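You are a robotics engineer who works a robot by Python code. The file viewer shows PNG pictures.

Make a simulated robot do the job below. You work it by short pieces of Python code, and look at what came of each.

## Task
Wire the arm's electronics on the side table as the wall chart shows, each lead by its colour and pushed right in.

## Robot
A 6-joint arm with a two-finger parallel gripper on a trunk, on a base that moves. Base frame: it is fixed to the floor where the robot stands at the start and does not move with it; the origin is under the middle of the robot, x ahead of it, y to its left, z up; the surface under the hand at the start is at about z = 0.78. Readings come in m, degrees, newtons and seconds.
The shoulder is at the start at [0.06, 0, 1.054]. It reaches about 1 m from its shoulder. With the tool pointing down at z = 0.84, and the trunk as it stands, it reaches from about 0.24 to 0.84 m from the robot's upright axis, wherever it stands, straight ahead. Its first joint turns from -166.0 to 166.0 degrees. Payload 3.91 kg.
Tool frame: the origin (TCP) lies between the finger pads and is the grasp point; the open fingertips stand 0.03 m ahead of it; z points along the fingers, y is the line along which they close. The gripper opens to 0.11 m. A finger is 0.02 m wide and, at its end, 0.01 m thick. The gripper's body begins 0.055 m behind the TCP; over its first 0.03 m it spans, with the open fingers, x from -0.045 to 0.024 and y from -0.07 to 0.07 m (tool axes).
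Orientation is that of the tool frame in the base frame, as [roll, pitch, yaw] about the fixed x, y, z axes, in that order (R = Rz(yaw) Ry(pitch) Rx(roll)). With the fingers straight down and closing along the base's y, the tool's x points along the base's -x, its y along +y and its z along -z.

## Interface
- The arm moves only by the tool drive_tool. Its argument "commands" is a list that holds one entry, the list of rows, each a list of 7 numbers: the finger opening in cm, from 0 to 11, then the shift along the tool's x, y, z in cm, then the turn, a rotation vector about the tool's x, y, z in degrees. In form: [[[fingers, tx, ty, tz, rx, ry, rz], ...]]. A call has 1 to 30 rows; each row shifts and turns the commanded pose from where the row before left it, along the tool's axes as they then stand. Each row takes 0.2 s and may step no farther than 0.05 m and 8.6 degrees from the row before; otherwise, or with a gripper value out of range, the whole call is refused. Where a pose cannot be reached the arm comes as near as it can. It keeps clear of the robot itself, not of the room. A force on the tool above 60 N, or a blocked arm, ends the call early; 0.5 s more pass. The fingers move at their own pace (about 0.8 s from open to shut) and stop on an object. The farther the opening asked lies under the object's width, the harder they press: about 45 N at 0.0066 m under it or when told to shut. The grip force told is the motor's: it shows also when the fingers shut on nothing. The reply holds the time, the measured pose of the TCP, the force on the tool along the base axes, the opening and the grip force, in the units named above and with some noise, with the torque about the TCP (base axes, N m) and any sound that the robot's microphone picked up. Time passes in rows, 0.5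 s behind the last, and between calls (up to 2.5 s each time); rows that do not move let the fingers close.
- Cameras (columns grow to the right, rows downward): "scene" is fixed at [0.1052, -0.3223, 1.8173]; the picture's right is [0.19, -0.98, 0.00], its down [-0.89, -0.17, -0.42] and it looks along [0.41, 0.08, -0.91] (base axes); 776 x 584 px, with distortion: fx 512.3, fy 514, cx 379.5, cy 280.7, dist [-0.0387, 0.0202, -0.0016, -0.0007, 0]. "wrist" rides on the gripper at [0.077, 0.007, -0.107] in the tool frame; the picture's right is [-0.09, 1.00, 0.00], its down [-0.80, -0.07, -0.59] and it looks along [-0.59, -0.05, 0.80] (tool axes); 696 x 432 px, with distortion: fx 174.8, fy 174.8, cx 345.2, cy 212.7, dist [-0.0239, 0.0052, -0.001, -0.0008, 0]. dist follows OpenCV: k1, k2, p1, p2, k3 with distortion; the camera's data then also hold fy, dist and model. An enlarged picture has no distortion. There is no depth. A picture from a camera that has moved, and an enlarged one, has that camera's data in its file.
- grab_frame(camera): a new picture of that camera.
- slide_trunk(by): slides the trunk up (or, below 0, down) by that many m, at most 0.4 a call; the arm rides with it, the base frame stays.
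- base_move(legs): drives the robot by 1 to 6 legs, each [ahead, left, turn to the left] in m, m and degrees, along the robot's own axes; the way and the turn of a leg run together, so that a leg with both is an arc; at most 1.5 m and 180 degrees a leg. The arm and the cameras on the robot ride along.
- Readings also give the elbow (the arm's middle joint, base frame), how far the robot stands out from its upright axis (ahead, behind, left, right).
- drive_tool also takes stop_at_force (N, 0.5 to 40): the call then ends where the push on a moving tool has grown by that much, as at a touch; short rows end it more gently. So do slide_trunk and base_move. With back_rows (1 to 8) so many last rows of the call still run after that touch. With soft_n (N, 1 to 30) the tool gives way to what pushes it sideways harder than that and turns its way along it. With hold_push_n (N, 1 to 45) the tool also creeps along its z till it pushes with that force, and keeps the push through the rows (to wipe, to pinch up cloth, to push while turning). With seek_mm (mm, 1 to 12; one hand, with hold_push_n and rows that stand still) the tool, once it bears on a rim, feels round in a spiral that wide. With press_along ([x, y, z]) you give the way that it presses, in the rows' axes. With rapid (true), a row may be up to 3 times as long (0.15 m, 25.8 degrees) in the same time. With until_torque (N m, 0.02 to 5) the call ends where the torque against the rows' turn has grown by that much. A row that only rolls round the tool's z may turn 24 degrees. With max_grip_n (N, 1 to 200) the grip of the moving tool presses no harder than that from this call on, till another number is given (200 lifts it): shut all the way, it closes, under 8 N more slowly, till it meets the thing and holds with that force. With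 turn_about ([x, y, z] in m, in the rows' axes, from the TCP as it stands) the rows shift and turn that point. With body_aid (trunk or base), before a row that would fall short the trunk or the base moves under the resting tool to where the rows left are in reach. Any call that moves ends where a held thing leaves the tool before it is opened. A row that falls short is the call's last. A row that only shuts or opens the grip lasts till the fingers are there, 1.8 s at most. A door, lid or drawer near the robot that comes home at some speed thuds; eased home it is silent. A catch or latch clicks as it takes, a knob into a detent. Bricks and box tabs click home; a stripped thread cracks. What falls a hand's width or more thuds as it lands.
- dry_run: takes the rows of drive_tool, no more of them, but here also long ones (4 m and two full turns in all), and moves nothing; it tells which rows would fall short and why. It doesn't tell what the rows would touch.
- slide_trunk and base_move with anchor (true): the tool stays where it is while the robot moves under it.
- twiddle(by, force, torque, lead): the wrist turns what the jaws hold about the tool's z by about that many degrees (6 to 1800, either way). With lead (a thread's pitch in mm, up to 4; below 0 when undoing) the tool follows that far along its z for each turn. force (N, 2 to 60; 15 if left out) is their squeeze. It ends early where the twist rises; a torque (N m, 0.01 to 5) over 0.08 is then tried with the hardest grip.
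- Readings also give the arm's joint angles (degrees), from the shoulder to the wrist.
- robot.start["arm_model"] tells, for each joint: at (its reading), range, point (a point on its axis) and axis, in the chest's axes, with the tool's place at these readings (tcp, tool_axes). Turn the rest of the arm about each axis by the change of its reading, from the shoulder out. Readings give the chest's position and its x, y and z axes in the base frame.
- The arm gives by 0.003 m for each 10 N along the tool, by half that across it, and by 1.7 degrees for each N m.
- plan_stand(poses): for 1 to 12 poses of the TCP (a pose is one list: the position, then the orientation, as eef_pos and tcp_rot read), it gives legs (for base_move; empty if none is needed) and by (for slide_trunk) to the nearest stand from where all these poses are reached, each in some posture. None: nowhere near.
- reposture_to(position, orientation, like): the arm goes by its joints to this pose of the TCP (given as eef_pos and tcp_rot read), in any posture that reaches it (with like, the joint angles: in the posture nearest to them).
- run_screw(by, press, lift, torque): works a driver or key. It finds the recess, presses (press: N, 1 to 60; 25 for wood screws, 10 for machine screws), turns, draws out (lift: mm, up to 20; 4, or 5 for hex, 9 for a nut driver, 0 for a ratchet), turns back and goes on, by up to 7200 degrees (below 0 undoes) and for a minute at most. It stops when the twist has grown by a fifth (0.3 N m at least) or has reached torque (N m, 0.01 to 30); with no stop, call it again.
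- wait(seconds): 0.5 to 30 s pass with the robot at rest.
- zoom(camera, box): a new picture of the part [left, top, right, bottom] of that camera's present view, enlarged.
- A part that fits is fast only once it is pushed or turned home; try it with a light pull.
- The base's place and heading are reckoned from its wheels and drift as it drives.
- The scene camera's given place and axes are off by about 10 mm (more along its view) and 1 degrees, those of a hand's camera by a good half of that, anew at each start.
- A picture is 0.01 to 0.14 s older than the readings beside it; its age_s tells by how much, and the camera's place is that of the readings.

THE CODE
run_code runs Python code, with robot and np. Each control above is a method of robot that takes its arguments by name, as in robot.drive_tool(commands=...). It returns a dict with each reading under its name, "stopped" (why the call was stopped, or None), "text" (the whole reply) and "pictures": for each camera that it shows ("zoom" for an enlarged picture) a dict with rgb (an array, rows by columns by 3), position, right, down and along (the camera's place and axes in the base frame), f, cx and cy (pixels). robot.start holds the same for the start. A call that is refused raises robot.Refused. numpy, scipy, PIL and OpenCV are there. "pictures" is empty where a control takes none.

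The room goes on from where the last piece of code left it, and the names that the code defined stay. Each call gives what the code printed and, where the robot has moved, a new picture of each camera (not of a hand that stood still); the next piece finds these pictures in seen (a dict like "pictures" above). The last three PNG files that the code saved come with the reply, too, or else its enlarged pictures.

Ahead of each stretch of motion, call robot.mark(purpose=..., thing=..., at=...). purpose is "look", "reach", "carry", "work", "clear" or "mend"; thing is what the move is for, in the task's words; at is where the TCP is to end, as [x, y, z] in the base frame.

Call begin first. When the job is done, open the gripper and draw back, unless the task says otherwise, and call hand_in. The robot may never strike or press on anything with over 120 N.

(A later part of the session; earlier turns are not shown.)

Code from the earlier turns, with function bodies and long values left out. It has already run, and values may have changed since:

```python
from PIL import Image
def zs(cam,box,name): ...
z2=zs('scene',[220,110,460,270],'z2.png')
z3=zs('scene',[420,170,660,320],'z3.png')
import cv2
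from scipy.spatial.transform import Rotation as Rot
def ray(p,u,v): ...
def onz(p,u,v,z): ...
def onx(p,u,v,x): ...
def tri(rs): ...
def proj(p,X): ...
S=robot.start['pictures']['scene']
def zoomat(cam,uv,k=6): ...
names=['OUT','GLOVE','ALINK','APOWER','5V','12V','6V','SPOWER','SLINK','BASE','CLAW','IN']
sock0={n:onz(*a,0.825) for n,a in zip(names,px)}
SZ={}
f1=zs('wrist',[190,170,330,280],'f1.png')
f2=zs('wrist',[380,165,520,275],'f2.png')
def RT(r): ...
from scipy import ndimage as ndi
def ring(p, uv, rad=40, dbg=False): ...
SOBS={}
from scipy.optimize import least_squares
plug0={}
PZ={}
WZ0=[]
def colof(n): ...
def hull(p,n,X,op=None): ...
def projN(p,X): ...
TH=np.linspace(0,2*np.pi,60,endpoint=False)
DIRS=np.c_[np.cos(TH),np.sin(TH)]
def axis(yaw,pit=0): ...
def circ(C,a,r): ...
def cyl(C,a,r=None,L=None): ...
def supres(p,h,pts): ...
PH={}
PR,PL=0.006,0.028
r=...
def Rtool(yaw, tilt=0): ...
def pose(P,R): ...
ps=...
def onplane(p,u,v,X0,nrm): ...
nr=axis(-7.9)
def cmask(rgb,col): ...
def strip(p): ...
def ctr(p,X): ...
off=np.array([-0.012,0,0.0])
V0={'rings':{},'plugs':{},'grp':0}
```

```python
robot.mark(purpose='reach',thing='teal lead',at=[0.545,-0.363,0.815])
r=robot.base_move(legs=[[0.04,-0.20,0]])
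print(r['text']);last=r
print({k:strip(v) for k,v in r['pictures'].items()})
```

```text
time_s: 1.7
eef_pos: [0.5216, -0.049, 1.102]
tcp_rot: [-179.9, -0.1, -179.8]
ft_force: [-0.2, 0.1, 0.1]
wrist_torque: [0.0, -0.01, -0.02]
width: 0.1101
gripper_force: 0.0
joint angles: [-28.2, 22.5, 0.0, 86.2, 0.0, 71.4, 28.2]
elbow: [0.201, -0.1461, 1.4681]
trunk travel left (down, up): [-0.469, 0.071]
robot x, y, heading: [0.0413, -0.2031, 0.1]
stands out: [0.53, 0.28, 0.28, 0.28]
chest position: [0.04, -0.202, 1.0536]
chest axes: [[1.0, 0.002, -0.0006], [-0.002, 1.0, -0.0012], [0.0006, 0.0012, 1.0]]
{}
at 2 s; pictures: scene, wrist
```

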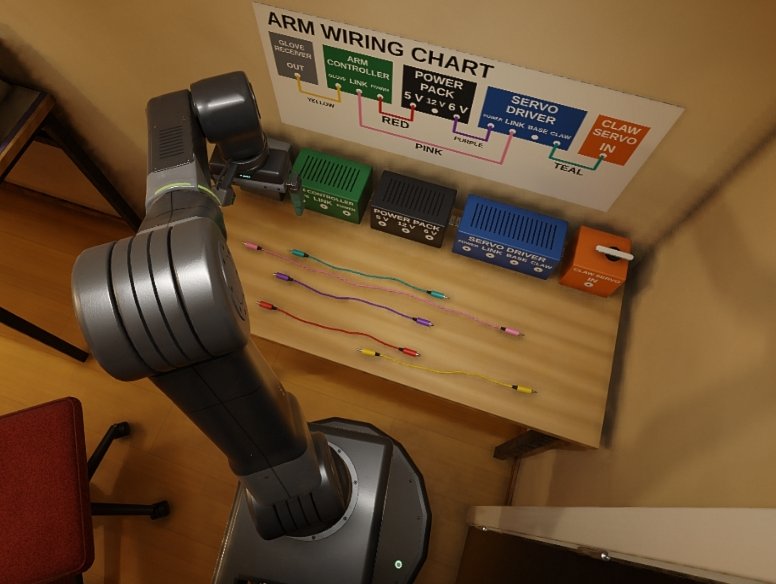

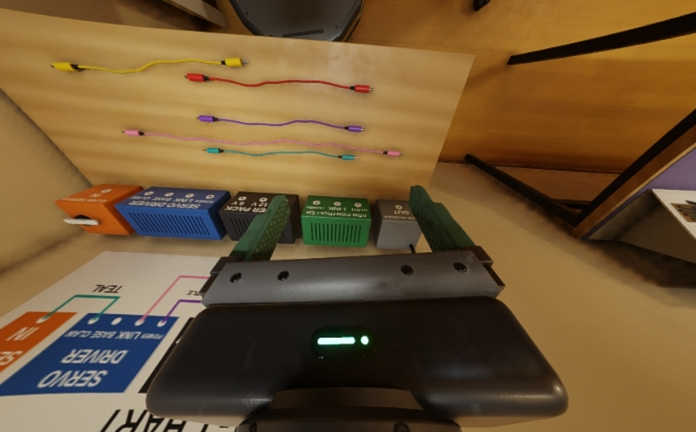

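```python
sockE={n:sock0[n]+[-0.018,0,0] for n in names}
plugE={n:[plug0[n][0]+[-0.014,-0.002,0],plug0[n][1]] for n in plug0}
def corr(p): return p
def collect(rings=None,plugs=None,grp=1,verbose=True):
    Wp=robot.grab_frame(camera='wrist')['pictures']['wrist']
    V={'rings':{},'plugs':{},'grp':grp,'W':strip(Wp),'read':RT(last)}
    Wc=corr(Wp)
    def vis(X):
        q=X-Wc['position']
        if q@Wc['along']/np.linalg.norm(q)<0.42: return None
        uv=proj(Wc,X)
        return uv if (8<uv[0]<688 and 8<uv[1]<424 and not(uv[1]>262 and 190<uv[0]<510)) else None
    for n in (names if rings is None else rings):
        uv=vis(sockE[n])
        if uv is None: continue
        p,_=zoomat('wrist',uv);pc=corr(p)
        ext=np.ptp(projN(pc,circ(sockE[n],axis(-8.5),0.009)),axis=0).max()
        b=ring(p,proj(pc,sockE[n]),int(ext*0.8+25))
        if b is None: continue
        V['rings'][n]=(strip(p),b[4])
        if verbose: print(n,round(b[0],1),end='; ')
    for n in (plugE if plugs is None else plugs):
        uv=vis(plugE[n][0])
        if uv is None: continue
        p,_=zoomat('wrist',uv);pc=corr(p)
        h=hull(pc,n,plugE[n][0])
        if h is None: continue
        f=lambda x:supres(pc,h,cyl(np.r_[x[:2],plugE[n][0][2]],axis(x[2]),x[3],x[4]))
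        s=least_squares(f,np.r_[plugE[n][0][:2],plugE[n][1],0.006,0.028],x_scale=[.001,.001,1,.001,.001])
        if verbose: print('\n',n,s.x,round(np.std(s.fun),2),end='')
        V['plugs'][n]=(strip(p),h)
    return V
V1=collect()
R1,P1=V1['read'];Wp=V1['W']
print('\n',R1.T@(Wp['position']-P1),R1.T@Wp['right'],R1.T@Wp['down'],R1.T@Wp['along'])

from scipy.spatial.transform import Slerp
from scipy.special import comb
def bez(pts,t):
    n=len(pts)-1
    return sum(comb(n,i)*np.outer((1-t)**(n-i)*t**i,pts[i]) for i in range(n+1))
def torows(R,P,poses):
    rows=[]
    for g,Rn,Pn in poses:
        rows.append([float(g)]+list(map(float,100*R.T@(Pn-P)))+list(map(float,Rot.from_matrix(R.T@Rn).as_rotvec(degrees=True))))
        R,P=Rn,Pn
    return rows
def yawof(R): return np.degrees(np.arctan2(-R[1,0],-R[0,0]))
def path(R,P,ctrl,Rg,g,vmax=0.042,wmax=8.0,rot=(0,1),dyaw=None):
    t=np.linspace(0,1,600);X=bez([P]+[np.array(c,float) for c in ctrl],t)
    s=np.r_[0,np.cumsum(np.linalg.norm(np.diff(X,axis=0),axis=1))];u=s/max(s[-1],1e-9)
    q=np.clip((u-rot[0])/(rot[1]-rot[0]),0,1);q=0.5*q+0.5*(3*q*q-2*q**3)
    dy=(yawof(Rg)-yawof(R)+180)%360-180 if dyaw is None else dyaw
    Rz=lambda a:Rot.from_euler('z',a,degrees=True).as_matrix()
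    rv=Rot.from_matrix((Rz(dy)@R).T@Rg).as_rotvec()
    ang=np.hypot(dy,np.degrees(np.linalg.norm(rv)))
    c=np.r_[0,np.cumsum(np.maximum(np.diff(s)/vmax,np.diff(q)*ang/wmax))]
    N=max(2,int(np.ceil(c[-1]+1.9))) if c[-1]>2 else max(1,int(np.ceil(c[-1])))
    w=np.ones(N)
    if N>=4: w[[0,-1]]=0.35;w[[1,-2]]=0.72
    cc=np.cumsum(w)/w.sum()*c[-1]
    out=[]
    for ci in cc:
        ti=np.interp(ci,c+np.arange(600)*1e-12,t);qi=np.interp(ti,t,q)
        Xi=np.array([np.interp(ti,t,X[:,k]) for k in range(3)])
        out.append((g(np.interp(ti,t,u)) if callable(g) else g,Rz(dy*qi)@R@Rot.from_rotvec(rv*qi).as_matrix(),Xi))
    return out
C=plugE['tealR'][0]
rows=torows(R1,P1,path(R1,P1,[C+[-0.005,0.02,0.20],C+[0,0,0.085]],Rtool(-98.3),2.2))
print(len(rows),robot.dry_run(commands=[rows])['text'])
```

```text
OUT 27.8; GLOVE 22.6; ALINK 20.4; APOWER 18.0; 12V 11.1; 6V 6.7; SPOWER 5.3; SLINK 5.0; BASE 5.5; CLAW 7.4; IN 14.6; 
 pinkL [ 0.5847  0.0589 80.4431  0.0058  0.0276] 0.34
 tealL [ 0.5851 -0.0488 82.3104  0.0054  0.0276] 0.36
 purpleL [ 0.5231 -0.0286 81.2982  0.0057  0.0277] 0.35
 redL [ 0.4519 -0.0107 81.8208  0.0059  0.0277] 0.43
 tealR [  0.5411  -0.3651 -97.8168   0.0058   0.0262] 0.67
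 purpleR [  0.475   -0.3435 -98.8159   0.0058   0.0269] 0.74
 redR [  0.4061  -0.325  -98.4898   0.006    0.0276] 0.74
 yellowL [ 0.3906 -0.2447 87.2929  0.0058  0.0255] 0.96
 pinkR [  0.4871  -0.5262 -99.3772   0.0059   0.027 ] 0.73
 yellowR [  0.3711  -0.5592 -92.7567   0.006    0.0233] 1.36
 [ 0.0782  0.0065 -0.1057] [-0.0881  0.9961 -0.0011] [-0.8011 -0.0715 -0.5942] [-0.5919 -0.0515  0.8044]
15 every row is in reach
at 2 s; pictures: scene, wrist, 073_zoom.png, 074_zoom.png, 075_zoom.png
```

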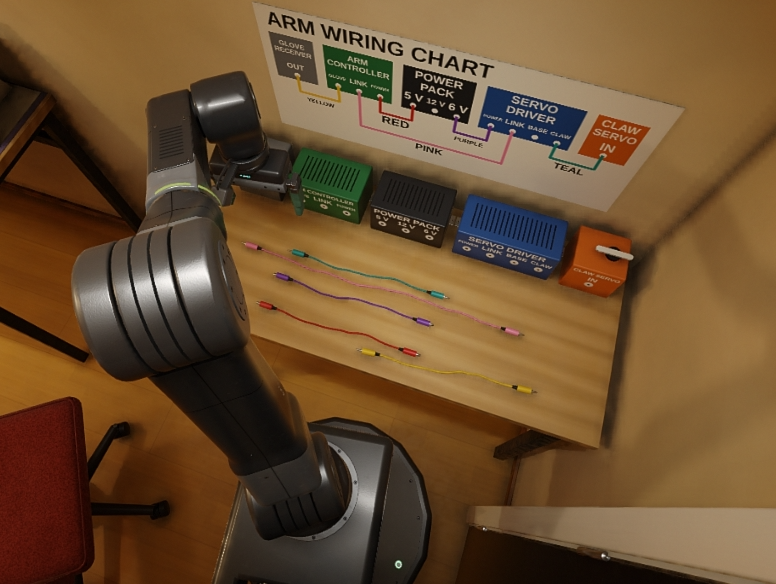

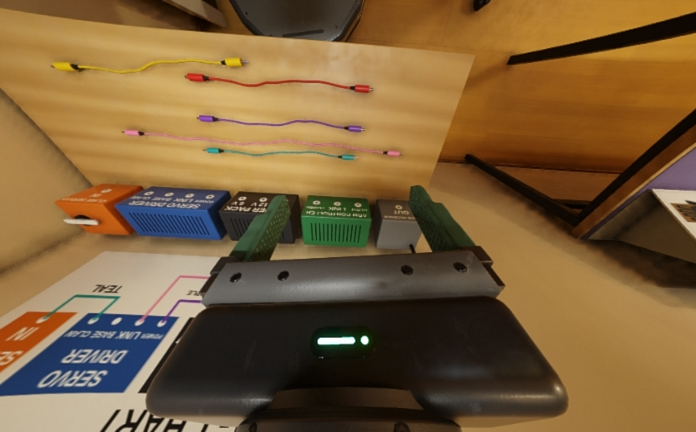

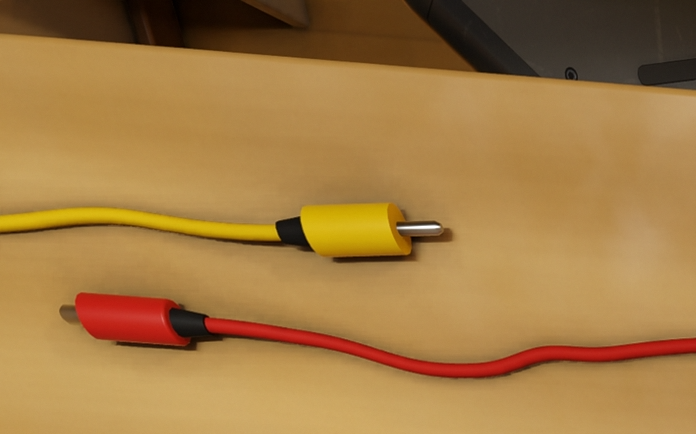

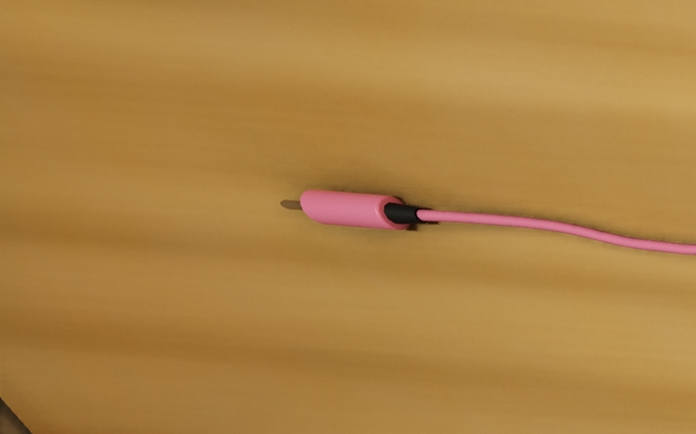

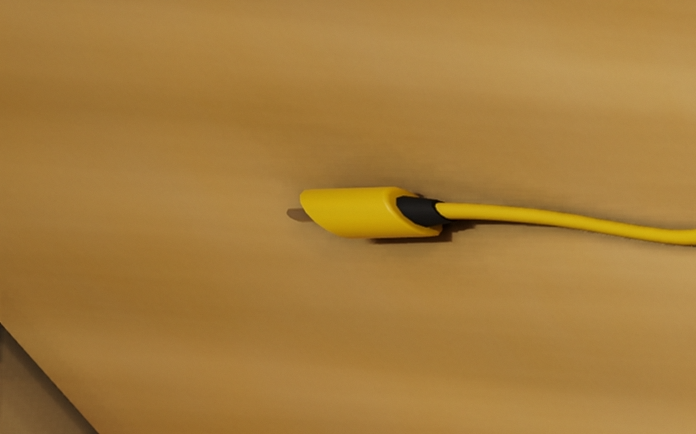

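```python
robot.mark(purpose='reach',thing='teal lead, right plug',at=[0.541,-0.365,0.815])
last=robot.drive_tool(commands=[rows]);print(last['text'])
print('target',C+[0,0,0.085])
V2=collect()
R2,P2=V2['read'];Wp=V2['W']
print('\n',R2.T@(Wp['position']-P2),R2.T@Wp['right'],R2.T@Wp['down'],R2.T@Wp['along'])
f3=zs('wrist',[280,150,396,222],'f3.png')
```

```text
time_s: 5.8
eef_pos: [0.5425, -0.3663, 0.8761]
tcp_rot: [-179.9, -0.3, 81.6]
ft_force: [-0.9, 0.0, 0.0]
wrist_torque: [-0.03, 0.03, 0.03]
width: 0.0221
gripper_force: 0.0
joint angles: [12.5, 45.8, 0.0, 94.2, 0.5, 40.1, 85.7]
elbow: [0.3652, -0.2626, 1.3888]
joints allow a turn about the tool's z of: [80.0, -250.0]
trunk travel left (down, up): [-0.469, 0.071]
robot x, y, heading: [0.0414, -0.2033, 0.1]
stands out: [0.571, 0.28, 0.28, 0.28]
chest position: [0.0409, -0.2049, 1.0548]
chest axes: [[1.0, 0.0019, -0.0012], [-0.0019, 1.0, 0.0005], [0.0012, -0.0005, 1.0]]
target [ 0.544  -0.3657  0.875 ]
SLINK 76.3; 
 tealR [  0.533   -0.3795 -98.0859   0.0058   0.0262] 1.43
 purpleR [  0.4676  -0.3585 -98.7845   0.0056   0.0268] 1.29
 redR [  0.4004  -0.3405 -99.1534   0.006    0.0271] 0.83
 [ 0.0781  0.0061 -0.1048] [-0.0892  0.996  -0.0019] [-0.8007 -0.0728 -0.5946] [-0.5923 -0.0514  0.8041]
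at 6 s; pictures: scene, wrist, f3.png
```

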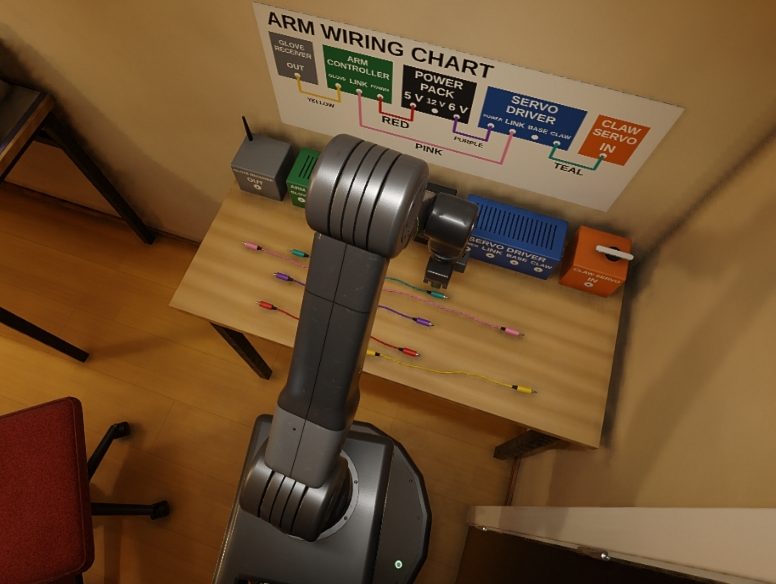

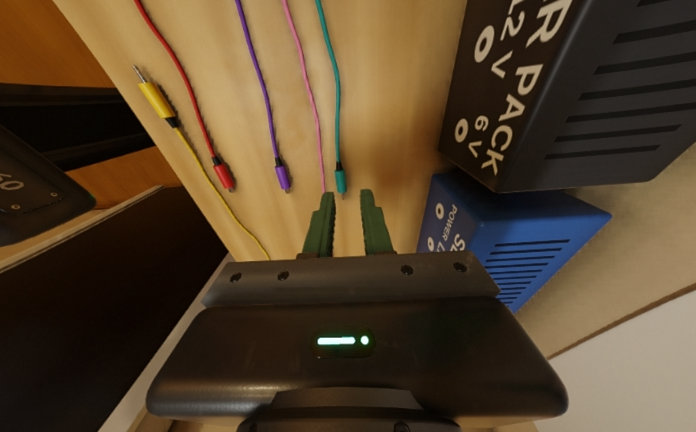

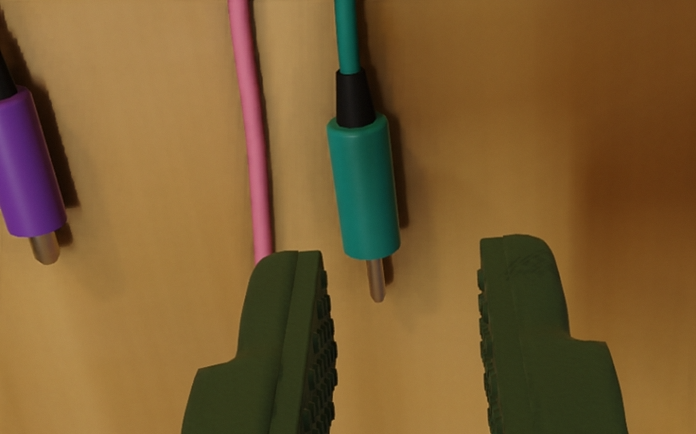

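```python
def apply(p,x):
    M=np.c_[p['right'],p['down'],p['along']]
    U,_,Vt=np.linalg.svd(M);M=U@Vt
    M2=M@Rot.from_rotvec(x[3:6]).as_matrix()
    q=dict(p);q['position']=p['position']+M@x[:3];q['right'],q['down'],q['along']=M2.T
    return q
def shiftw(p,x):
    Rm=Rot.from_rotvec(x[3:6]).as_matrix();q=dict(p)
    q['position']=p['position']+x[:3]
    for k in('right','down','along'): q[k]=Rm@p[k]
    return q
pn=list(plug0)
def ringres(p,k,X,yaw,r):
    return (projN(p,circ(X,axis(yaw),r))@DIRS[::4].T).max(0)-(k@DIRS[::4].T).max(0)
def BA(views,useplugs=True):
    nv=len(views)
    def unpack(x):
        return x[:6],x[6:12],x[12:48].reshape(12,3),x[48:78].reshape(10,3),x[78],x[79],x[80],x[81:].reshape(nv,6)
    def f(x,rep=False):
        cw,cs,So,Pl,zp,yaw,rr,dv=unpack(x);res=[cw[:3]/0.005,cw[3:]/0.01,cs[:3]/0.012,cs[3:]/0.02,(So[:,2]-So[:,2].mean())/0.0003]
        for i,n in enumerate(names): res.append(ringres(apply(strip(SZ[n]),cs),SOBS[n][4],So[i],yaw,rr)/1.0)
        for i,n in enumerate(pn): res.append(supres(apply(strip(PZ[n]),cs),PH[n],cyl(np.r_[Pl[i,:2],zp],axis(Pl[i,2])))[::4]/2)
        for V,d in zip(views,dv):
            res.append(d[:3]/(np.array([0.003,0.003,0.0005]) if V['grp']==0 else 0.0005));res.append(d[3:]/(np.array([0.001,0.001,0.005]) if V['grp']==0 else 0.001))
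            for n,(p,k) in V['rings'].items():
                e=ringres(shiftw(apply(p,cw),d),k,So[names.index(n)],yaw,rr);res.append(e/1.0)
                if rep: print(n,round(np.sqrt((e**2).mean()),2),end=' ')
            for n,(p,h) in V['plugs'].items():
                i=pn.index(n);e=supres(shiftw(apply(p,cw),d),h,cyl(np.r_[Pl[i,:2],zp],axis(Pl[i,2])))[::4];res.append(e/3)
                if rep: print(n,round(np.sqrt((e**2).mean()),2),end=' ')
            if rep: print('\n  dv',d[:3]*1000,np.degrees(d[3:]))
        return np.concatenate(res)
    x0=np.r_[CW,CS,np.array([sockE[n] for n in names]).ravel(),np.array([np.r_[plugI[n][0][:2],plugI[n][1]] for n in pn]).ravel(),plugI['redL'][0][2],-8.5,0.009,np.zeros(6*nv)]
    sc=np.r_[np.full(48,1e-3),np.tile([1e-3,1e-3,1],10),1e-3,1,1e-3,np.full(6*nv,1e-3)]
    s=least_squares(f,x0,x_scale=sc,max_nfev=12)
    s=least_squares(f,s.x,x_scale=sc,loss='soft_l1',max_nfev=10)
    f(s.x,True)
    sd=np.sqrt(np.diag(np.linalg.inv(s.jac.T@s.jac)))
    print('sd cw',sd[:6],'zp',sd[78])
    return unpack(s.x)
CW=np.zeros(6);CS=np.zeros(6)
plugI={n:[plugE[n][0].copy(),plugE[n][1]] for n in pn}
def adopt(sol,plugs=False):
    global CW,CS,ZP,BYAW,RR
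    CW,CS,So,Pl,ZP,BYAW,RR,dv=sol
    for i,n in enumerate(names): sockE[n]=So[i].copy()
    for i,n in enumerate(pn):
        plugI[n]=[np.r_[Pl[i,:2],ZP],Pl[i,2]]
        if plugs: plugE[n]=[np.r_[Pl[i,:2],ZP],Pl[i,2]]
    print('CW',CW,'CS',CS,'zp',ZP,'yaw',BYAW,'rr',RR)
def corr(p): return apply(p,CW)
V2['rings']={}
adopt(BA([V0,V1,V2]),True)
V2=collect()
print()
adopt(BA([V0,V1,V2]),True)
for n in names: print(n,sockE[n])
for n in pn: print(n,plugE[n])
Image.fromarray(np.zeros((8,8,3),np.uint8)).save('t.png')
```

```text
OUT 0.11 APOWER 0.19 5V 0.1 12V 0.09 6V 0.1 SPOWER 0.26 SLINK 0.1 BASE 0.15 CLAW 0.06 IN 0.31 pinkL 0.62 tealL 1.7 purpleL 1.43 redL 1.46 tealR 2.36 purpleR 1.94 redR 1.71 yellowL 5.83 pinkR 1.52 
  dv [-0.602   2.4311 -0.0854] [0.0074 0.0117 0.0882]
OUT 0.17 GLOVE 0.12 ALINK 0.09 APOWER 0.21 12V 0.09 6V 0.13 SPOWER 0.2 SLINK 0.13 BASE 0.14 CLAW 0.1 IN 0.27 pinkL 0.43 tealL 0.81 purpleL 0.48 redL 0.76 tealR 1.12 purpleR 0.88 redR 1.45 yellowL 2.2 pinkR 1.24 yellowR 2.98 
  dv [-0.0021 -0.0652  1.1238] [-0.024  -0.0151 -0.013 ]
tealR 2.11 purpleR 1.46 redR 2.02 
  dv [ 0.036   0.0156 -0.5903] [ 0.0058 -0.0126  0.0091]
sd cw [0.0009 0.004  0.0048 0.0025 0.005  0.0068] zp 0.006120042207597938
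CW [ 0.0018 -0.0057 -0.0018  0.0103 -0.0071 -0.0038] CS [ 0.      0.0088 -0.0132 -0.0166  0.0057  0.0106] zp 0.7779299822185799 yaw -8.54575969694763 rr 0.00919221543957917
12V 24.7; 6V 11.9; SPOWER 7.9; SLINK 8.2; 
 tealR [  0.5336  -0.3764 -98.0019   0.0061   0.0275] 1.48
 purpleR [  0.4648  -0.3543 -98.7659   0.0059   0.0281] 1.45
 redR [  0.3938  -0.3356 -98.6104   0.0064   0.0286] 0.75
 yellowL [ 0.3758 -0.2496 85.2874  0.0045  0.0286] 1.08
OUT 0.14 APOWER 0.17 5V 0.12 12V 0.11 6V 0.11 SPOWER 0.24 SLINK 0.12 BASE 0.17 CLAW 0.07 IN 0.32 pinkL 0.56 tealL 1.74 purpleL 1.46 redL 1.44 tealR 2.31 purpleR 1.89 redR 1.97 yellowL 6.08 pinkR 1.45 
  dv [-0.5992  2.6808 -0.0151] [0.0223 0.0002 0.0791]
OUT 0.19 GLOVE 0.13 ALINK 0.12 APOWER 0.18 12V 0.09 6V 0.13 SPOWER 0.18 SLINK 0.14 BASE 0.15 CLAW 0.11 IN 0.28 pinkL 0.45 tealL 0.81 purpleL 0.51 redL 0.95 tealR 1.04 purpleR 0.78 redR 1.59 yellowL 2.67 pinkR 1.19 yellowR 2.83 
  dv [-0.0072 -0.0642  1.621 ] [-0.0104 -0.0238 -0.0187]
12V 0.25 6V 0.38 SPOWER 0.12 SLINK 0.26 tealR 2.25 purpleR 1.63 redR 2.51 yellowL 9.61 
  dv [ 0.0392  0.0083 -1.4859] [0.0319 0.0106 0.0151]
sd cw [0.0008 0.0039 0.0048 0.0015 0.0051 0.0069] zp 0.006088566730429093
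CW [ 0.003  -0.0058 -0.0015  0.0091 -0.0082 -0.0046] CS [-0.0016  0.0059 -0.0157 -0.0184  0.007   0.0105] zp 0.7776282708248802 yaw -8.503370714285241 rr 0.00922125756650419
OUT [0.7159 0.0792 0.8112]
GLOVE [ 0.6997 -0.0314  0.8113]
ALINK [ 0.6916 -0.0868  0.8113]
APOWER [ 0.6834 -0.142   0.8114]
5V [ 0.6709 -0.2277  0.8112]
12V [ 0.6628 -0.2831  0.8112]
6V [ 0.6546 -0.3382  0.8114]
SPOWER [ 0.6421 -0.424   0.8113]
SLINK [ 0.6342 -0.4774  0.8114]
BASE [ 0.6262 -0.5316  0.8115]
CLAW [ 0.6184 -0.585   0.8115]
IN [ 0.6021 -0.6959  0.8115]
pinkL [array([0.5786, 0.0607, 0.7776]), np.float64(80.50981983212077)]
tealL [array([ 0.5793, -0.0494,  0.7776]), np.float64(82.08262415881306)]
purpleL [array([ 0.5158, -0.0286,  0.7776]), np.float64(81.30194899591662)]
redL [array([ 0.4427, -0.0099,  0.7776]), np.float64(81.6792286986182)]
tealR [array([ 0.5345, -0.376 ,  0.7776]), np.float64(-97.66279911102168)]
purpleR [array([ 0.4663, -0.3543,  0.7776]), np.float64(-98.44388050135234)]
redR [array([ 0.3951, -0.3357,  0.7776]), np.float64(-98.65157195730794)]
yellowL [array([ 0.379 , -0.2508,  0.7776]), np.float64(87.13928218264896)]
pinkR [array([ 0.4786, -0.5453,  0.7776]), np.float64(-98.9749874562493)]
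yellowR [array([ 0.358 , -0.5802,  0.7776]), np.float64(-92.32503740314993)]
at 6 s; pictures: t.png
```

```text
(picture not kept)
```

```python
Mm=np.c_[[-0.0886,0.996,-0.0009],[-0.8010,-0.0718,-0.5943],[-0.592,-0.0519,0.8043]]
U,_,Vt=np.linalg.svd(Mm);Mm=U@Vt
Tm=np.array([0.0778,0.0067,-0.106])
def toolof(p):
    M=np.c_[p['right'],p['down'],p['along']];U,_,Vt=np.linalg.svd(M);M=U@Vt
    R=M@Mm.T;return R,p['position']-R@Tm
def intool(p):
    q=dict(p);q['position']=Tm.copy();q['right'],q['down'],q['along']=Mm.T
    return apply(q,CW)
def crop(p,u,v,h=30,k=6):
    im=cv2.resize(p['rgb'][v-h:v+h,u-h:u+h],None,fx=k,fy=k,interpolation=cv2.INTER_CUBIC)
    im=(255*(im/255.)**0.6).astype(np.uint8)
    c=int((h+0.5)*k);cv2.circle(im,(c,c),2,(255,0,0),-1);return im
Image.fromarray(np.vstack([np.hstack([crop(f1,451,99),crop(f1,472,166),crop(f3,320,251)]),np.hstack([crop(f2,189,83),crop(f2,179,154),crop(f3,481,238)])])).save('t.png')
for z in (0.022,0.025,0.028,0.03,0.033):
    print(z,[onz(intool(p),u,v,z)[:2] for p,u,v in [(f1,451,99),(f1,472,166),(f2,189,83),(f2,179,154),(f3,320,251),(f3,481,238)]])
Rt,Pt=toolof(f3);print(Pt,Rot.from_matrix(Rt).as_euler('xyz',degrees=True),Rt.T@(plugE['tealR'][0]-Pt))
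```

```text
0.022 [array([ 0.0146, -0.0471]), array([-0.0031, -0.0474]), array([0.0144, 0.0555]), array([-0.0031,  0.0556]), array([ 0.0144, -0.0068]), array([0.0145, 0.0152])]
0.025 [array([ 0.0129, -0.0484]), array([-0.0052, -0.0488]), array([0.0128, 0.0566]), array([-0.0052,  0.0567]), array([ 0.0128, -0.0072]), array([0.0129, 0.0153])]
0.028 [array([ 0.0113, -0.0498]), array([-0.0073, -0.0501]), array([0.0112, 0.0577]), array([-0.0072,  0.0578]), array([ 0.0111, -0.0076]), array([0.0112, 0.0154])]
0.03 [array([ 0.0102, -0.0507]), array([-0.0086, -0.0511]), array([0.0101, 0.0584]), array([-0.0086,  0.0585]), array([ 0.01  , -0.0079]), array([0.0102, 0.0155])]
0.033 [array([ 0.0086, -0.0521]), array([-0.0107, -0.0524]), array([0.0084, 0.0595]), array([-0.0107,  0.0596]), array([ 0.0084, -0.0083]), array([0.0085, 0.0157])]
[ 0.542  -0.366   0.8749] [-179.9549   -0.2746   81.5691] [-0.0115 -0.0058  0.0973]
at 6 s; pictures: t.png
```

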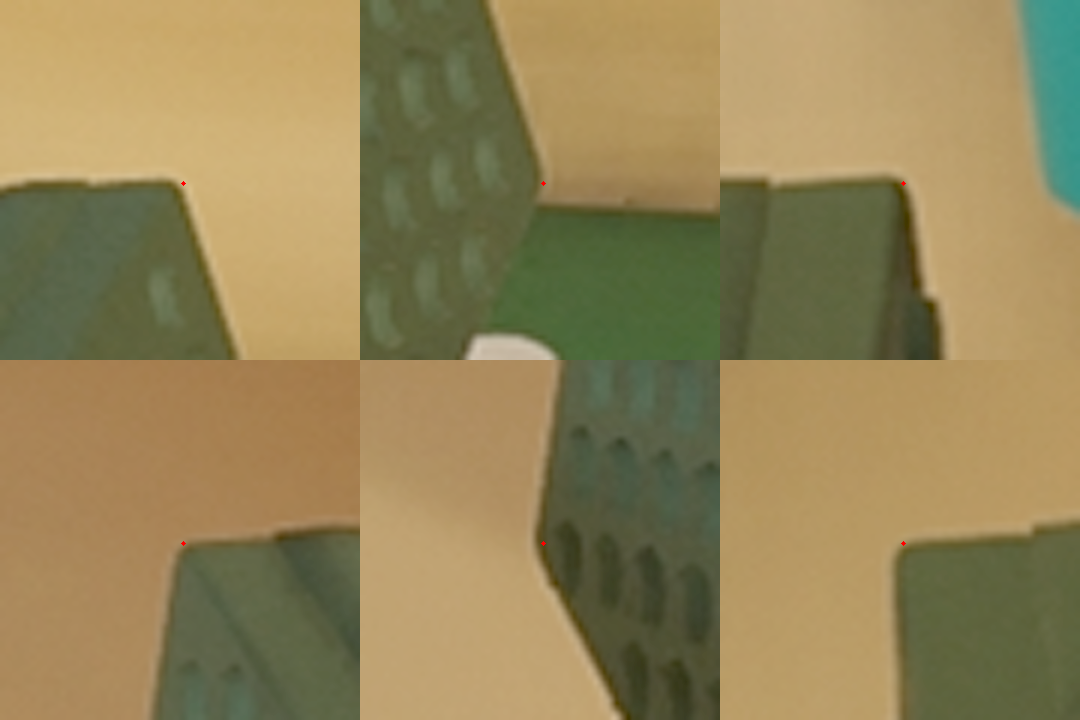

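```python
FING=[(strip(f1),450,98.5,1,-1,0.1101),(strip(f1),471.8,166.5,-1,-1,0.1101),(strip(f2),188.6,83.2,1,1,0.1101),(strip(f2),177.8,154.5,-1,1,0.1101),(strip(f3),320.5,249.8,1,-1,0.0221),(strip(f3),479.6,238.6,1,1,0.0221)]
def nomtool(p):
    q=dict(p);q['position']=Tm.copy();q['right'],q['down'],q['along']=Mm.T;return q
def BA(views,sp=0.001,sr=0.003,rep=True):
    nv=len(views)
    def unpack(x):
        return x[:6],x[6:12],x[12:48].reshape(12,3),x[48:78].reshape(10,3),x[78],x[79],x[80],x[84:].reshape(nv,6)
    def f(x,rep=False):
        cw,cs,So,Pl,zp,yaw,rr,dv=unpack(x);zt,hw,gap=x[81:84]
        res=[cw[:3]/0.005,cw[3:]/0.01,cs[:3]/0.012,cs[3:]/0.02,(So[:,2]-So[:,2].mean())/0.0003,[(zt-0.03)/0.002,(hw-0.01)/0.001,gap/0.001]]
        for p,u,v,sx,sy,w in FING: res.append((proj(apply(nomtool(p),cw),[sx*hw,sy*(w/2+gap),zt])-[u,v])/1.0)
        for i,n in enumerate(names): res.append(ringres(apply(strip(SZ[n]),cs),SOBS[n][4],So[i],yaw,rr)/1.0)
        for i,n in enumerate(pn): res.append(supres(apply(strip(PZ[n]),cs),PH[n],cyl(np.r_[Pl[i,:2],zp],axis(Pl[i,2])))[::4]/2)
        for V,d in zip(views,dv):
            res.append(d[:3]/(np.array([0.003,0.003,sp]) if V['grp']==0 else sp));res.append(d[3:]/(np.array([sr,sr,0.005]) if V['grp']==0 else sr))
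            for n,(p,k) in V['rings'].items():
                e=ringres(shiftw(apply(p,cw),d),k,So[names.index(n)],yaw,rr);res.append(e/1.0)
                if rep: print(n,round(np.sqrt((e**2).mean()),2),end=' ')
            for n,(p,h) in V['plugs'].items():
                if n.startswith('yellow'): continue
                i=pn.index(n);e=supres(shiftw(apply(p,cw),d),h,cyl(np.r_[Pl[i,:2],zp],axis(Pl[i,2])))[::4];res.append(e/3)
                if rep: print(n,round(np.sqrt((e**2).mean()),2),end=' ')
            if rep: print('\n  dv',d[:3]*1000,np.degrees(d[3:]))
        return np.concatenate(res)
    x0=np.r_[CW,CS,np.array([sockE[n] for n in names]).ravel(),np.array([np.r_[plugI[n][0][:2],plugI[n][1]] for n in pn]).ravel(),plugI['redL'][0][2],-8.5,0.009,0.03,0.01,0.0005,np.zeros(6*nv)]
    sc=np.r_[np.full(48,1e-3),np.tile([1e-3,1e-3,1],10),1e-3,1,1e-3,np.full(3+6*nv,1e-3)]
    s=least_squares(f,x0,x_scale=sc,max_nfev=12)
    f(s.x,rep)
    sd=np.sqrt(np.diag(np.linalg.inv(s.jac.T@s.jac)))
    print('sd cw',sd[:6],'zp',sd[78],'finger',s.x[81:84])
    global ZT;ZT=s.x[81]
    return unpack(s.x)
adopt(BA([V0,V1,V2]),True)
print(Rt.T@(plugE['tealR'][0]-Pt))
for n in names: print(n,sockE[n])
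p,h=V2['plugs']['tealR'];pc=corr(p)
s=least_squares(lambda x:supres(pc,h,cyl(np.r_[x[:2],ZP],axis(x[2]))),np.r_[plugE['tealR'][0][:2],-98],x_scale=[.001,.001,1],loss='soft_l1');print(s.x,Rt.T@(np.r_[s.x[:2],ZP]-Pt))
print('pink cable',Rt.T@(onz(corr(f3),255,190,ZP-0.004)-Pt),Rt.T@(onz(corr(f3),259,235,ZP-0.004)-Pt))
print('finger outer',onz(intool(f3),250,275,ZT),onz(intool(f3),555,255,ZT))
```

```text
OUT 0.1 APOWER 0.19 5V 0.12 12V 0.11 6V 0.11 SPOWER 0.24 SLINK 0.12 BASE 0.19 CLAW 0.08 IN 0.37 pinkL 0.6 tealL 1.84 purpleL 1.64 redL 1.13 tealR 2.43 purpleR 2.14 redR 1.47 pinkR 1.63 
  dv [-1.4836  2.4095 -0.1333] [0.1286 0.0084 0.0731]
OUT 0.16 GLOVE 0.09 ALINK 0.1 APOWER 0.19 12V 0.1 6V 0.13 SPOWER 0.19 SLINK 0.13 BASE 0.18 CLAW 0.13 IN 0.33 pinkL 0.47 tealL 0.94 purpleL 0.52 redL 0.63 tealR 1.24 purpleR 0.8 redR 1.14 pinkR 0.95 
  dv [-0.3573  0.9942  1.2239] [ 0.1068  0.0534 -0.0289]
12V 0.21 6V 0.36 SPOWER 0.17 SLINK 0.24 tealR 2.43 purpleR 1.8 redR 1.76 
  dv [ 0.5938 -1.2383 -1.1461] [-0.0264  0.1777  0.0151]
sd cw [0.0003 0.0011 0.0016 0.0023 0.002  0.0017] zp 0.002151966742775151 finger [0.0303 0.0096 0.0007]
CW [-0.0007 -0.0043 -0.0037  0.0125 -0.0079 -0.0062] CS [ 0.0014  0.0065 -0.0118 -0.0191  0.0041  0.0098] zp 0.7821423075573244 yaw -8.41334031745202 rr 0.009160732440814853
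[-0.0111 -0.0091  0.0927]
OUT [0.7112 0.0769 0.8151]
GLOVE [ 0.6952 -0.033   0.8151]
ALINK [ 0.6872 -0.088   0.8151]
APOWER [ 0.6791 -0.1429  0.8152]
5V [ 0.6668 -0.2279  0.815 ]
12V [ 0.6588 -0.2828  0.8151]
6V [ 0.6506 -0.3376  0.8152]
SPOWER [ 0.6383 -0.4227  0.8151]
SLINK [ 0.6305 -0.4756  0.8152]
BASE [ 0.6227 -0.5294  0.8152]
CLAW [ 0.6149 -0.5824  0.8152]
IN [ 0.5989 -0.6922  0.8152]
[  0.5313  -0.3742 -97.9092] [-0.0102 -0.0093  0.0928]
pink cable [-0.0108 -0.0327  0.0968] [-0.0215 -0.0336  0.0967]
finger outer [ 0.0063 -0.0229  0.0303] [0.0059 0.0229 0.0303]
at 6 s; pictures: none, as the robot has not moved
```

```python
def now():
    return toolof(robot.grab_frame(camera='wrist')['pictures']['wrist'])
def brief(r):
    keys=['time_s','eef_pos','tcp_rot','ft_force','wrist_torque','width','gripper_force','joint angles']
    skip=set(keys)|{'text','pictures','stopped','elbow','trunk travel left (down, up)','robot x, y, heading','stands out','chest position','chest axes',"joints allow a turn about the tool's z of"}
    print('stopped',r['stopped'],{k:(list(map(float,r[k])) if np.ndim(r[k]) else r[k]) for k in keys},{k:v for k,v in r.items() if k not in skip})
def drive(R,P,poses,**kw):
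    global last
    rows=torows(R,P,poses)
    last=robot.drive_tool(commands=[rows],**kw);brief(last)
    Rn,Pn=now()
    print(len(rows),'rows; err mm',(Pn-poses[-1][2])*1000,'deg',Rot.from_matrix(Rn@poses[-1][1].T).as_rotvec(degrees=True))
    return Rn,Pn
C=np.array([0.5313,-0.3746,ZP]);yw=-97.9
Rg=Rtool(yw);G=C-0.002*axis(yw)+[0,0,0.0253]+0.0008*Rg[:,1]
robot.mark(purpose='reach',thing='teal lead, right plug',at=list(map(float,G)))
ps=path(Rt,Pt,[G+[0,0,0.05],G+[0,0,0.035],G],Rg,1.9,vmax=0.02)
Rt,Pt=drive(Rt,Pt,ps)
f4=zs('wrist',[280,165,406,243],'f4.png')
```

```text
stopped None {'time_s': 7.4, 'eef_pos': [0.5326, -0.3743, 0.8092], 'tcp_rot': [-180.0, 0.1, 82.1], 'ft_force': [1.1, -1.4, 5.7], 'wrist_torque': [0.06, 0.0, -0.04], 'width': 0.019, 'gripper_force': 0.1, 'joint angles': [13.4, 53.6, 0.0, 95.3, -0.2, 31.0, 84.8]} {}
6 rows; err mm [ 0.2284 -1.7402  2.9788] deg [-0.0695  0.0941 -0.0005]
at 7 s; pictures: scene, wrist, f4.png
```

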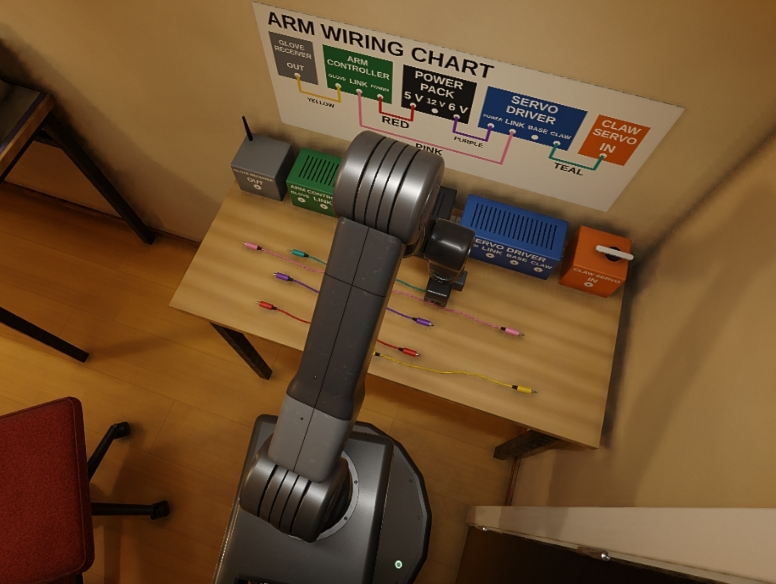

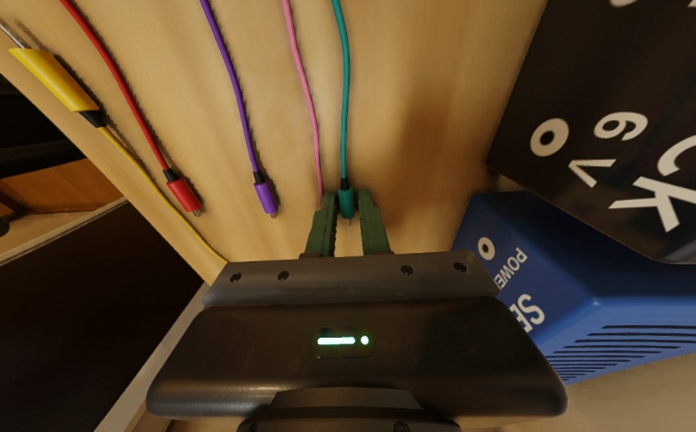

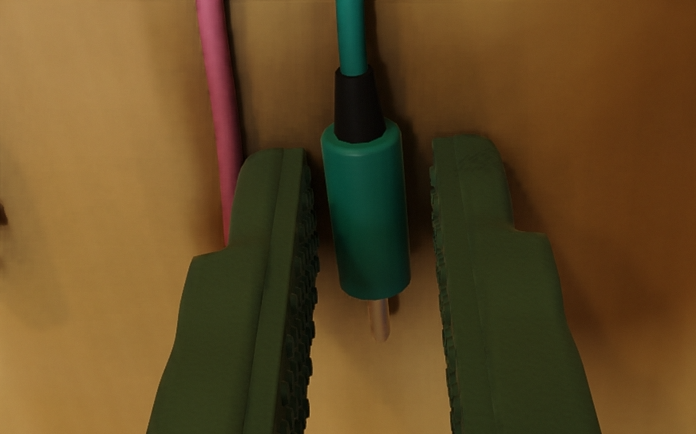

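```python
def fitplug(pc,n,X0,yaw0,fixz=None,pit=False):
    h=hull(pc,n,np.array(X0))
    if fixz is None:
        s=least_squares(lambda x:supres(pc,h,cyl(x[:3],axis(x[3]))),np.r_[X0,yaw0],x_scale=[.001,.001,.001,1],loss='soft_l1');x=s.x
    else:
        s=least_squares(lambda x:supres(pc,h,cyl(np.r_[x[:2],fixz],axis(x[2]))),np.r_[X0[:2],yaw0],x_scale=[.001,.001,1],loss='soft_l1');x=np.r_[s.x[:2],fixz,s.x[2]]
    return x,np.std(s.fun),h
def overlay(pc,items,name='t.png',k=2):
    im=(255*(cv2.resize(pc['rgb'],None,fx=k,fy=k,interpolation=cv2.INTER_CUBIC)/255.)**0.7).astype(np.uint8)
    for pts,col in items:
        uv=pts if pts.shape[1]==2 else projN(pc,pts)
        for u,v in uv: cv2.circle(im,(int((u+.5)*k),int((v+.5)*k)),1,col,-1)
    Image.fromarray(im).save(name)
ft=intool(f4)
x,e,h=fitplug(ft,'tealR',[0,0,0.025],180);print(x,e)
x2,e,h=fitplug(ft,'tealR',[0,0,0.025],180,fixz=0.0243);print(x2,e)
overlay(ft,[(cyl(x2[:3],axis(x2[3])),(255,0,0)),(h,(255,255,255))])
V3=collect(plugs=['tealR','purpleR','redR'])
adopt(BA([V0,V1,V2,V3]),True)
print(Pt,Rt.T@(plugE['tealR'][0]-Pt))
```

```text
[ -0.0039  -0.0009   0.0322 178.125 ] 5.520511860989224
[  0.0005  -0.0011   0.0243 181.6103] 6.521527636506058
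6V 46.0; SPOWER 23.0; 
 tealR [  0.5317  -0.3759 -95.6462   0.0052   0.0284] 5.47
 purpleR [  0.4616  -0.3548 -98.4565   0.0058   0.0286] 2.34
 redR [  0.3899  -0.3359 -98.2191   0.0064   0.0288] 0.85OUT 0.13 APOWER 0.18 5V 0.13 12V 0.11 6V 0.12 SPOWER 0.22 SLINK 0.13 BASE 0.2 CLAW 0.08 IN 0.37 pinkL 0.59 tealL 1.92 purpleL 1.66 redL 1.17 tealR 2.62 purpleR 2.14 redR 1.63 pinkR 1.62 
  dv [-1.7514  2.6327  0.2441] [0.1109 0.0048 0.0963]
OUT 0.18 GLOVE 0.11 ALINK 0.1 APOWER 0.17 12V 0.1 6V 0.11 SPOWER 0.17 SLINK 0.12 BASE 0.19 CLAW 0.13 IN 0.33 pinkL 0.46 tealL 0.94 purpleL 0.52 redL 0.69 tealR 1.38 purpleR 1.04 redR 1.27 pinkR 0.9 
  dv [-0.6264  1.2331  1.829 ] [ 0.087   0.0535 -0.0071]
12V 0.26 6V 0.34 SPOWER 0.25 SLINK 0.23 tealR 2.58 purpleR 1.75 redR 1.74 
  dv [ 0.7576 -1.2397 -0.164 ] [ 0.0213  0.1007 -0.0004]
6V 0.76 SPOWER 0.18 tealR 7.77 purpleR 3.19 redR 2.33 
  dv [ 0.146  -0.2718 -1.9676] [-0.0677 -0.0193 -0.0363]
sd cw [0.0003 0.0011 0.0016 0.002  0.0019 0.0017] zp 0.0020408155399891654 finger [0.0302 0.0096 0.0007]
CW [-0.0006 -0.0047 -0.0038  0.0101 -0.0083 -0.0058] CS [-0.0002  0.0075 -0.0127 -0.0176  0.0056  0.0097] zp 0.7827759285191431 yaw -8.48622209353684 rr 0.009165986876656663
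[ 0.5326 -0.3745  0.8104] [-0.0007 -0.0006  0.0276]
at 7 s; pictures: t.png
```

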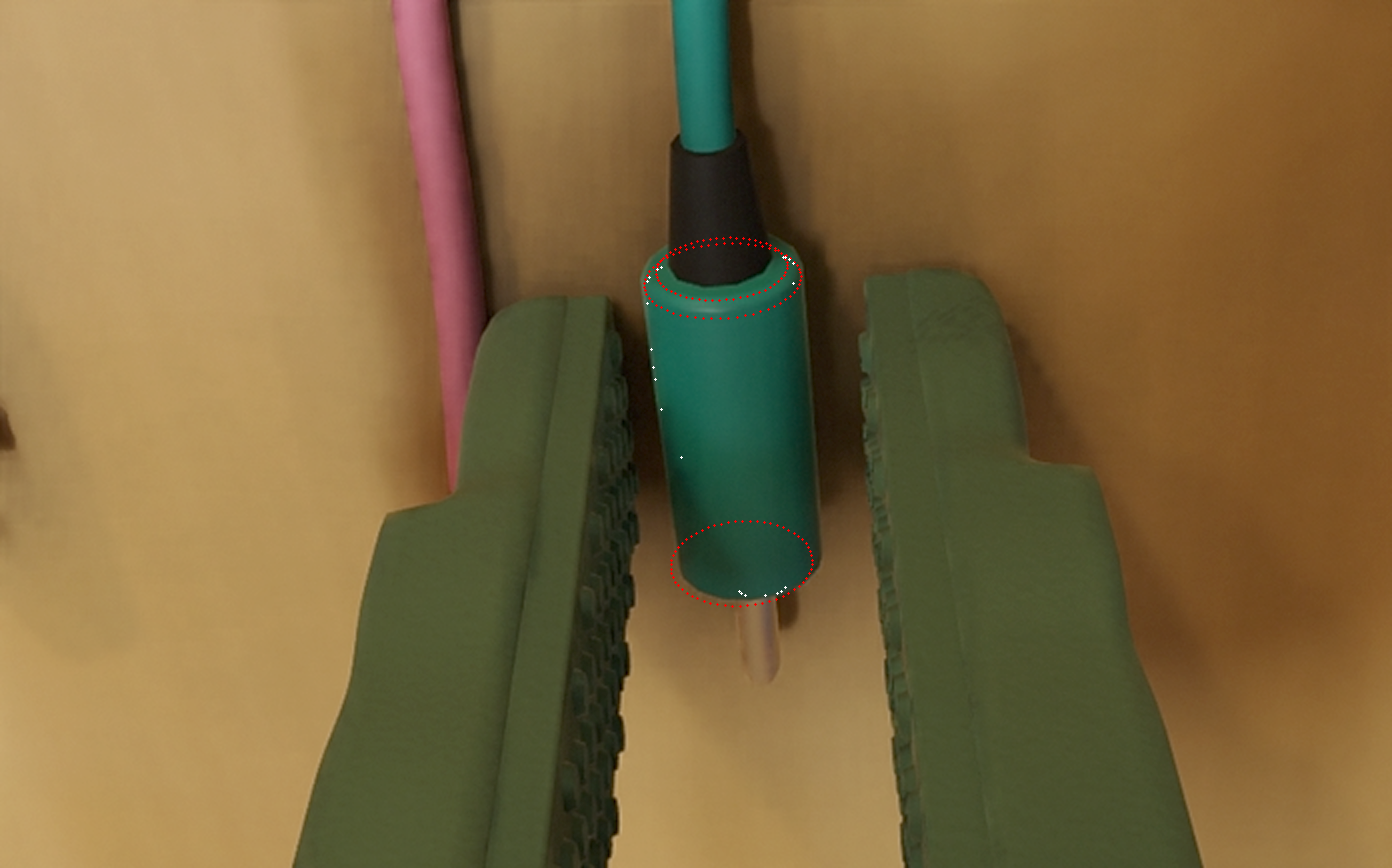

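```python
def cmask(rgb,col):
    b=cv2.GaussianBlur(rgb,(0,0),0.8)
    hsv=cv2.cvtColor(b.astype(np.float32)/255,cv2.COLOR_RGB2HSV);h,s,v=hsv[...,0]/2,hsv[...,1]*255,hsv[...,2]*255
    if col=='pink': m=((h>=160)|(h<=4))&(s>50)&(s<175)&(v>55)
    if col=='red': m=((h>=170)|(h<=7))&(s>140)&(v>35)
    if col=='teal': m=(h>60)&(h<105)&(s>70)&(v>14)
    if col=='purple': m=(h>122)&(h<168)&(s>80)&(v>22)
    if col=='yellow': m=((h-20.5)*20+(s-190)>10)&(h>20)&(h<33)&(v>60)&(s>120)
    return m.astype(np.uint8)
x,e,h=fitplug(ft,'tealR',[0,0,0.025],180);print(x,e)
V3['plugs']['tealR']=(strip(f4),h)
last=robot.drive_tool(commands=[[[1.9,0.2,-0.05,-0.15,0,0,0],[0,0,0,0,0,0,0]]]);brief(last)
Rt,Pt=now();print(Pt)
f5=zs('wrist',[285,170,401,242],'f5.png');ft=intool(f5)
x,e,h=fitplug(ft,'tealR',[0,0,0.025],180);print(x,e)
overlay(ft,[(cyl(x[:3],axis(x[3])),(255,0,0)),(h,(255,255,255))],'f5.png')
```

```text
[  0.      -0.0008   0.026  179.6814] 1.8162724346351913
stopped stopped in row 2: the force on the tool passed its limit at 73 N (the readings are from after the stop); the commanded pose is now the measured one {'time_s': 8.5, 'eef_pos': [0.5338, -0.3716, 0.8112], 'tcp_rot': [-179.9, 0.0, 82.1], 'ft_force': [0.6, -0.5, 0.0], 'wrist_torque': [-0.02, -0.03, -0.01], 'width': 0.0109, 'gripper_force': 45.0, 'joint angles': [13.2, 53.5, 0.0, 95.4, -0.1, 31.2, 84.9]} {'stops so far': '1, the hardest at 73 N', 'stopped in row 2': 'the force on the tool passed its limit at 73 N (the readings are from after the stop); the commanded pose is now the measured one'}
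[ 0.532  -0.3715  0.8106]
[ -0.001   -0.0001   0.0262 180.1119] 2.08543429827853
at 9 s; hardest force stop 73 N; pictures: scene, wrist, f5.png
```

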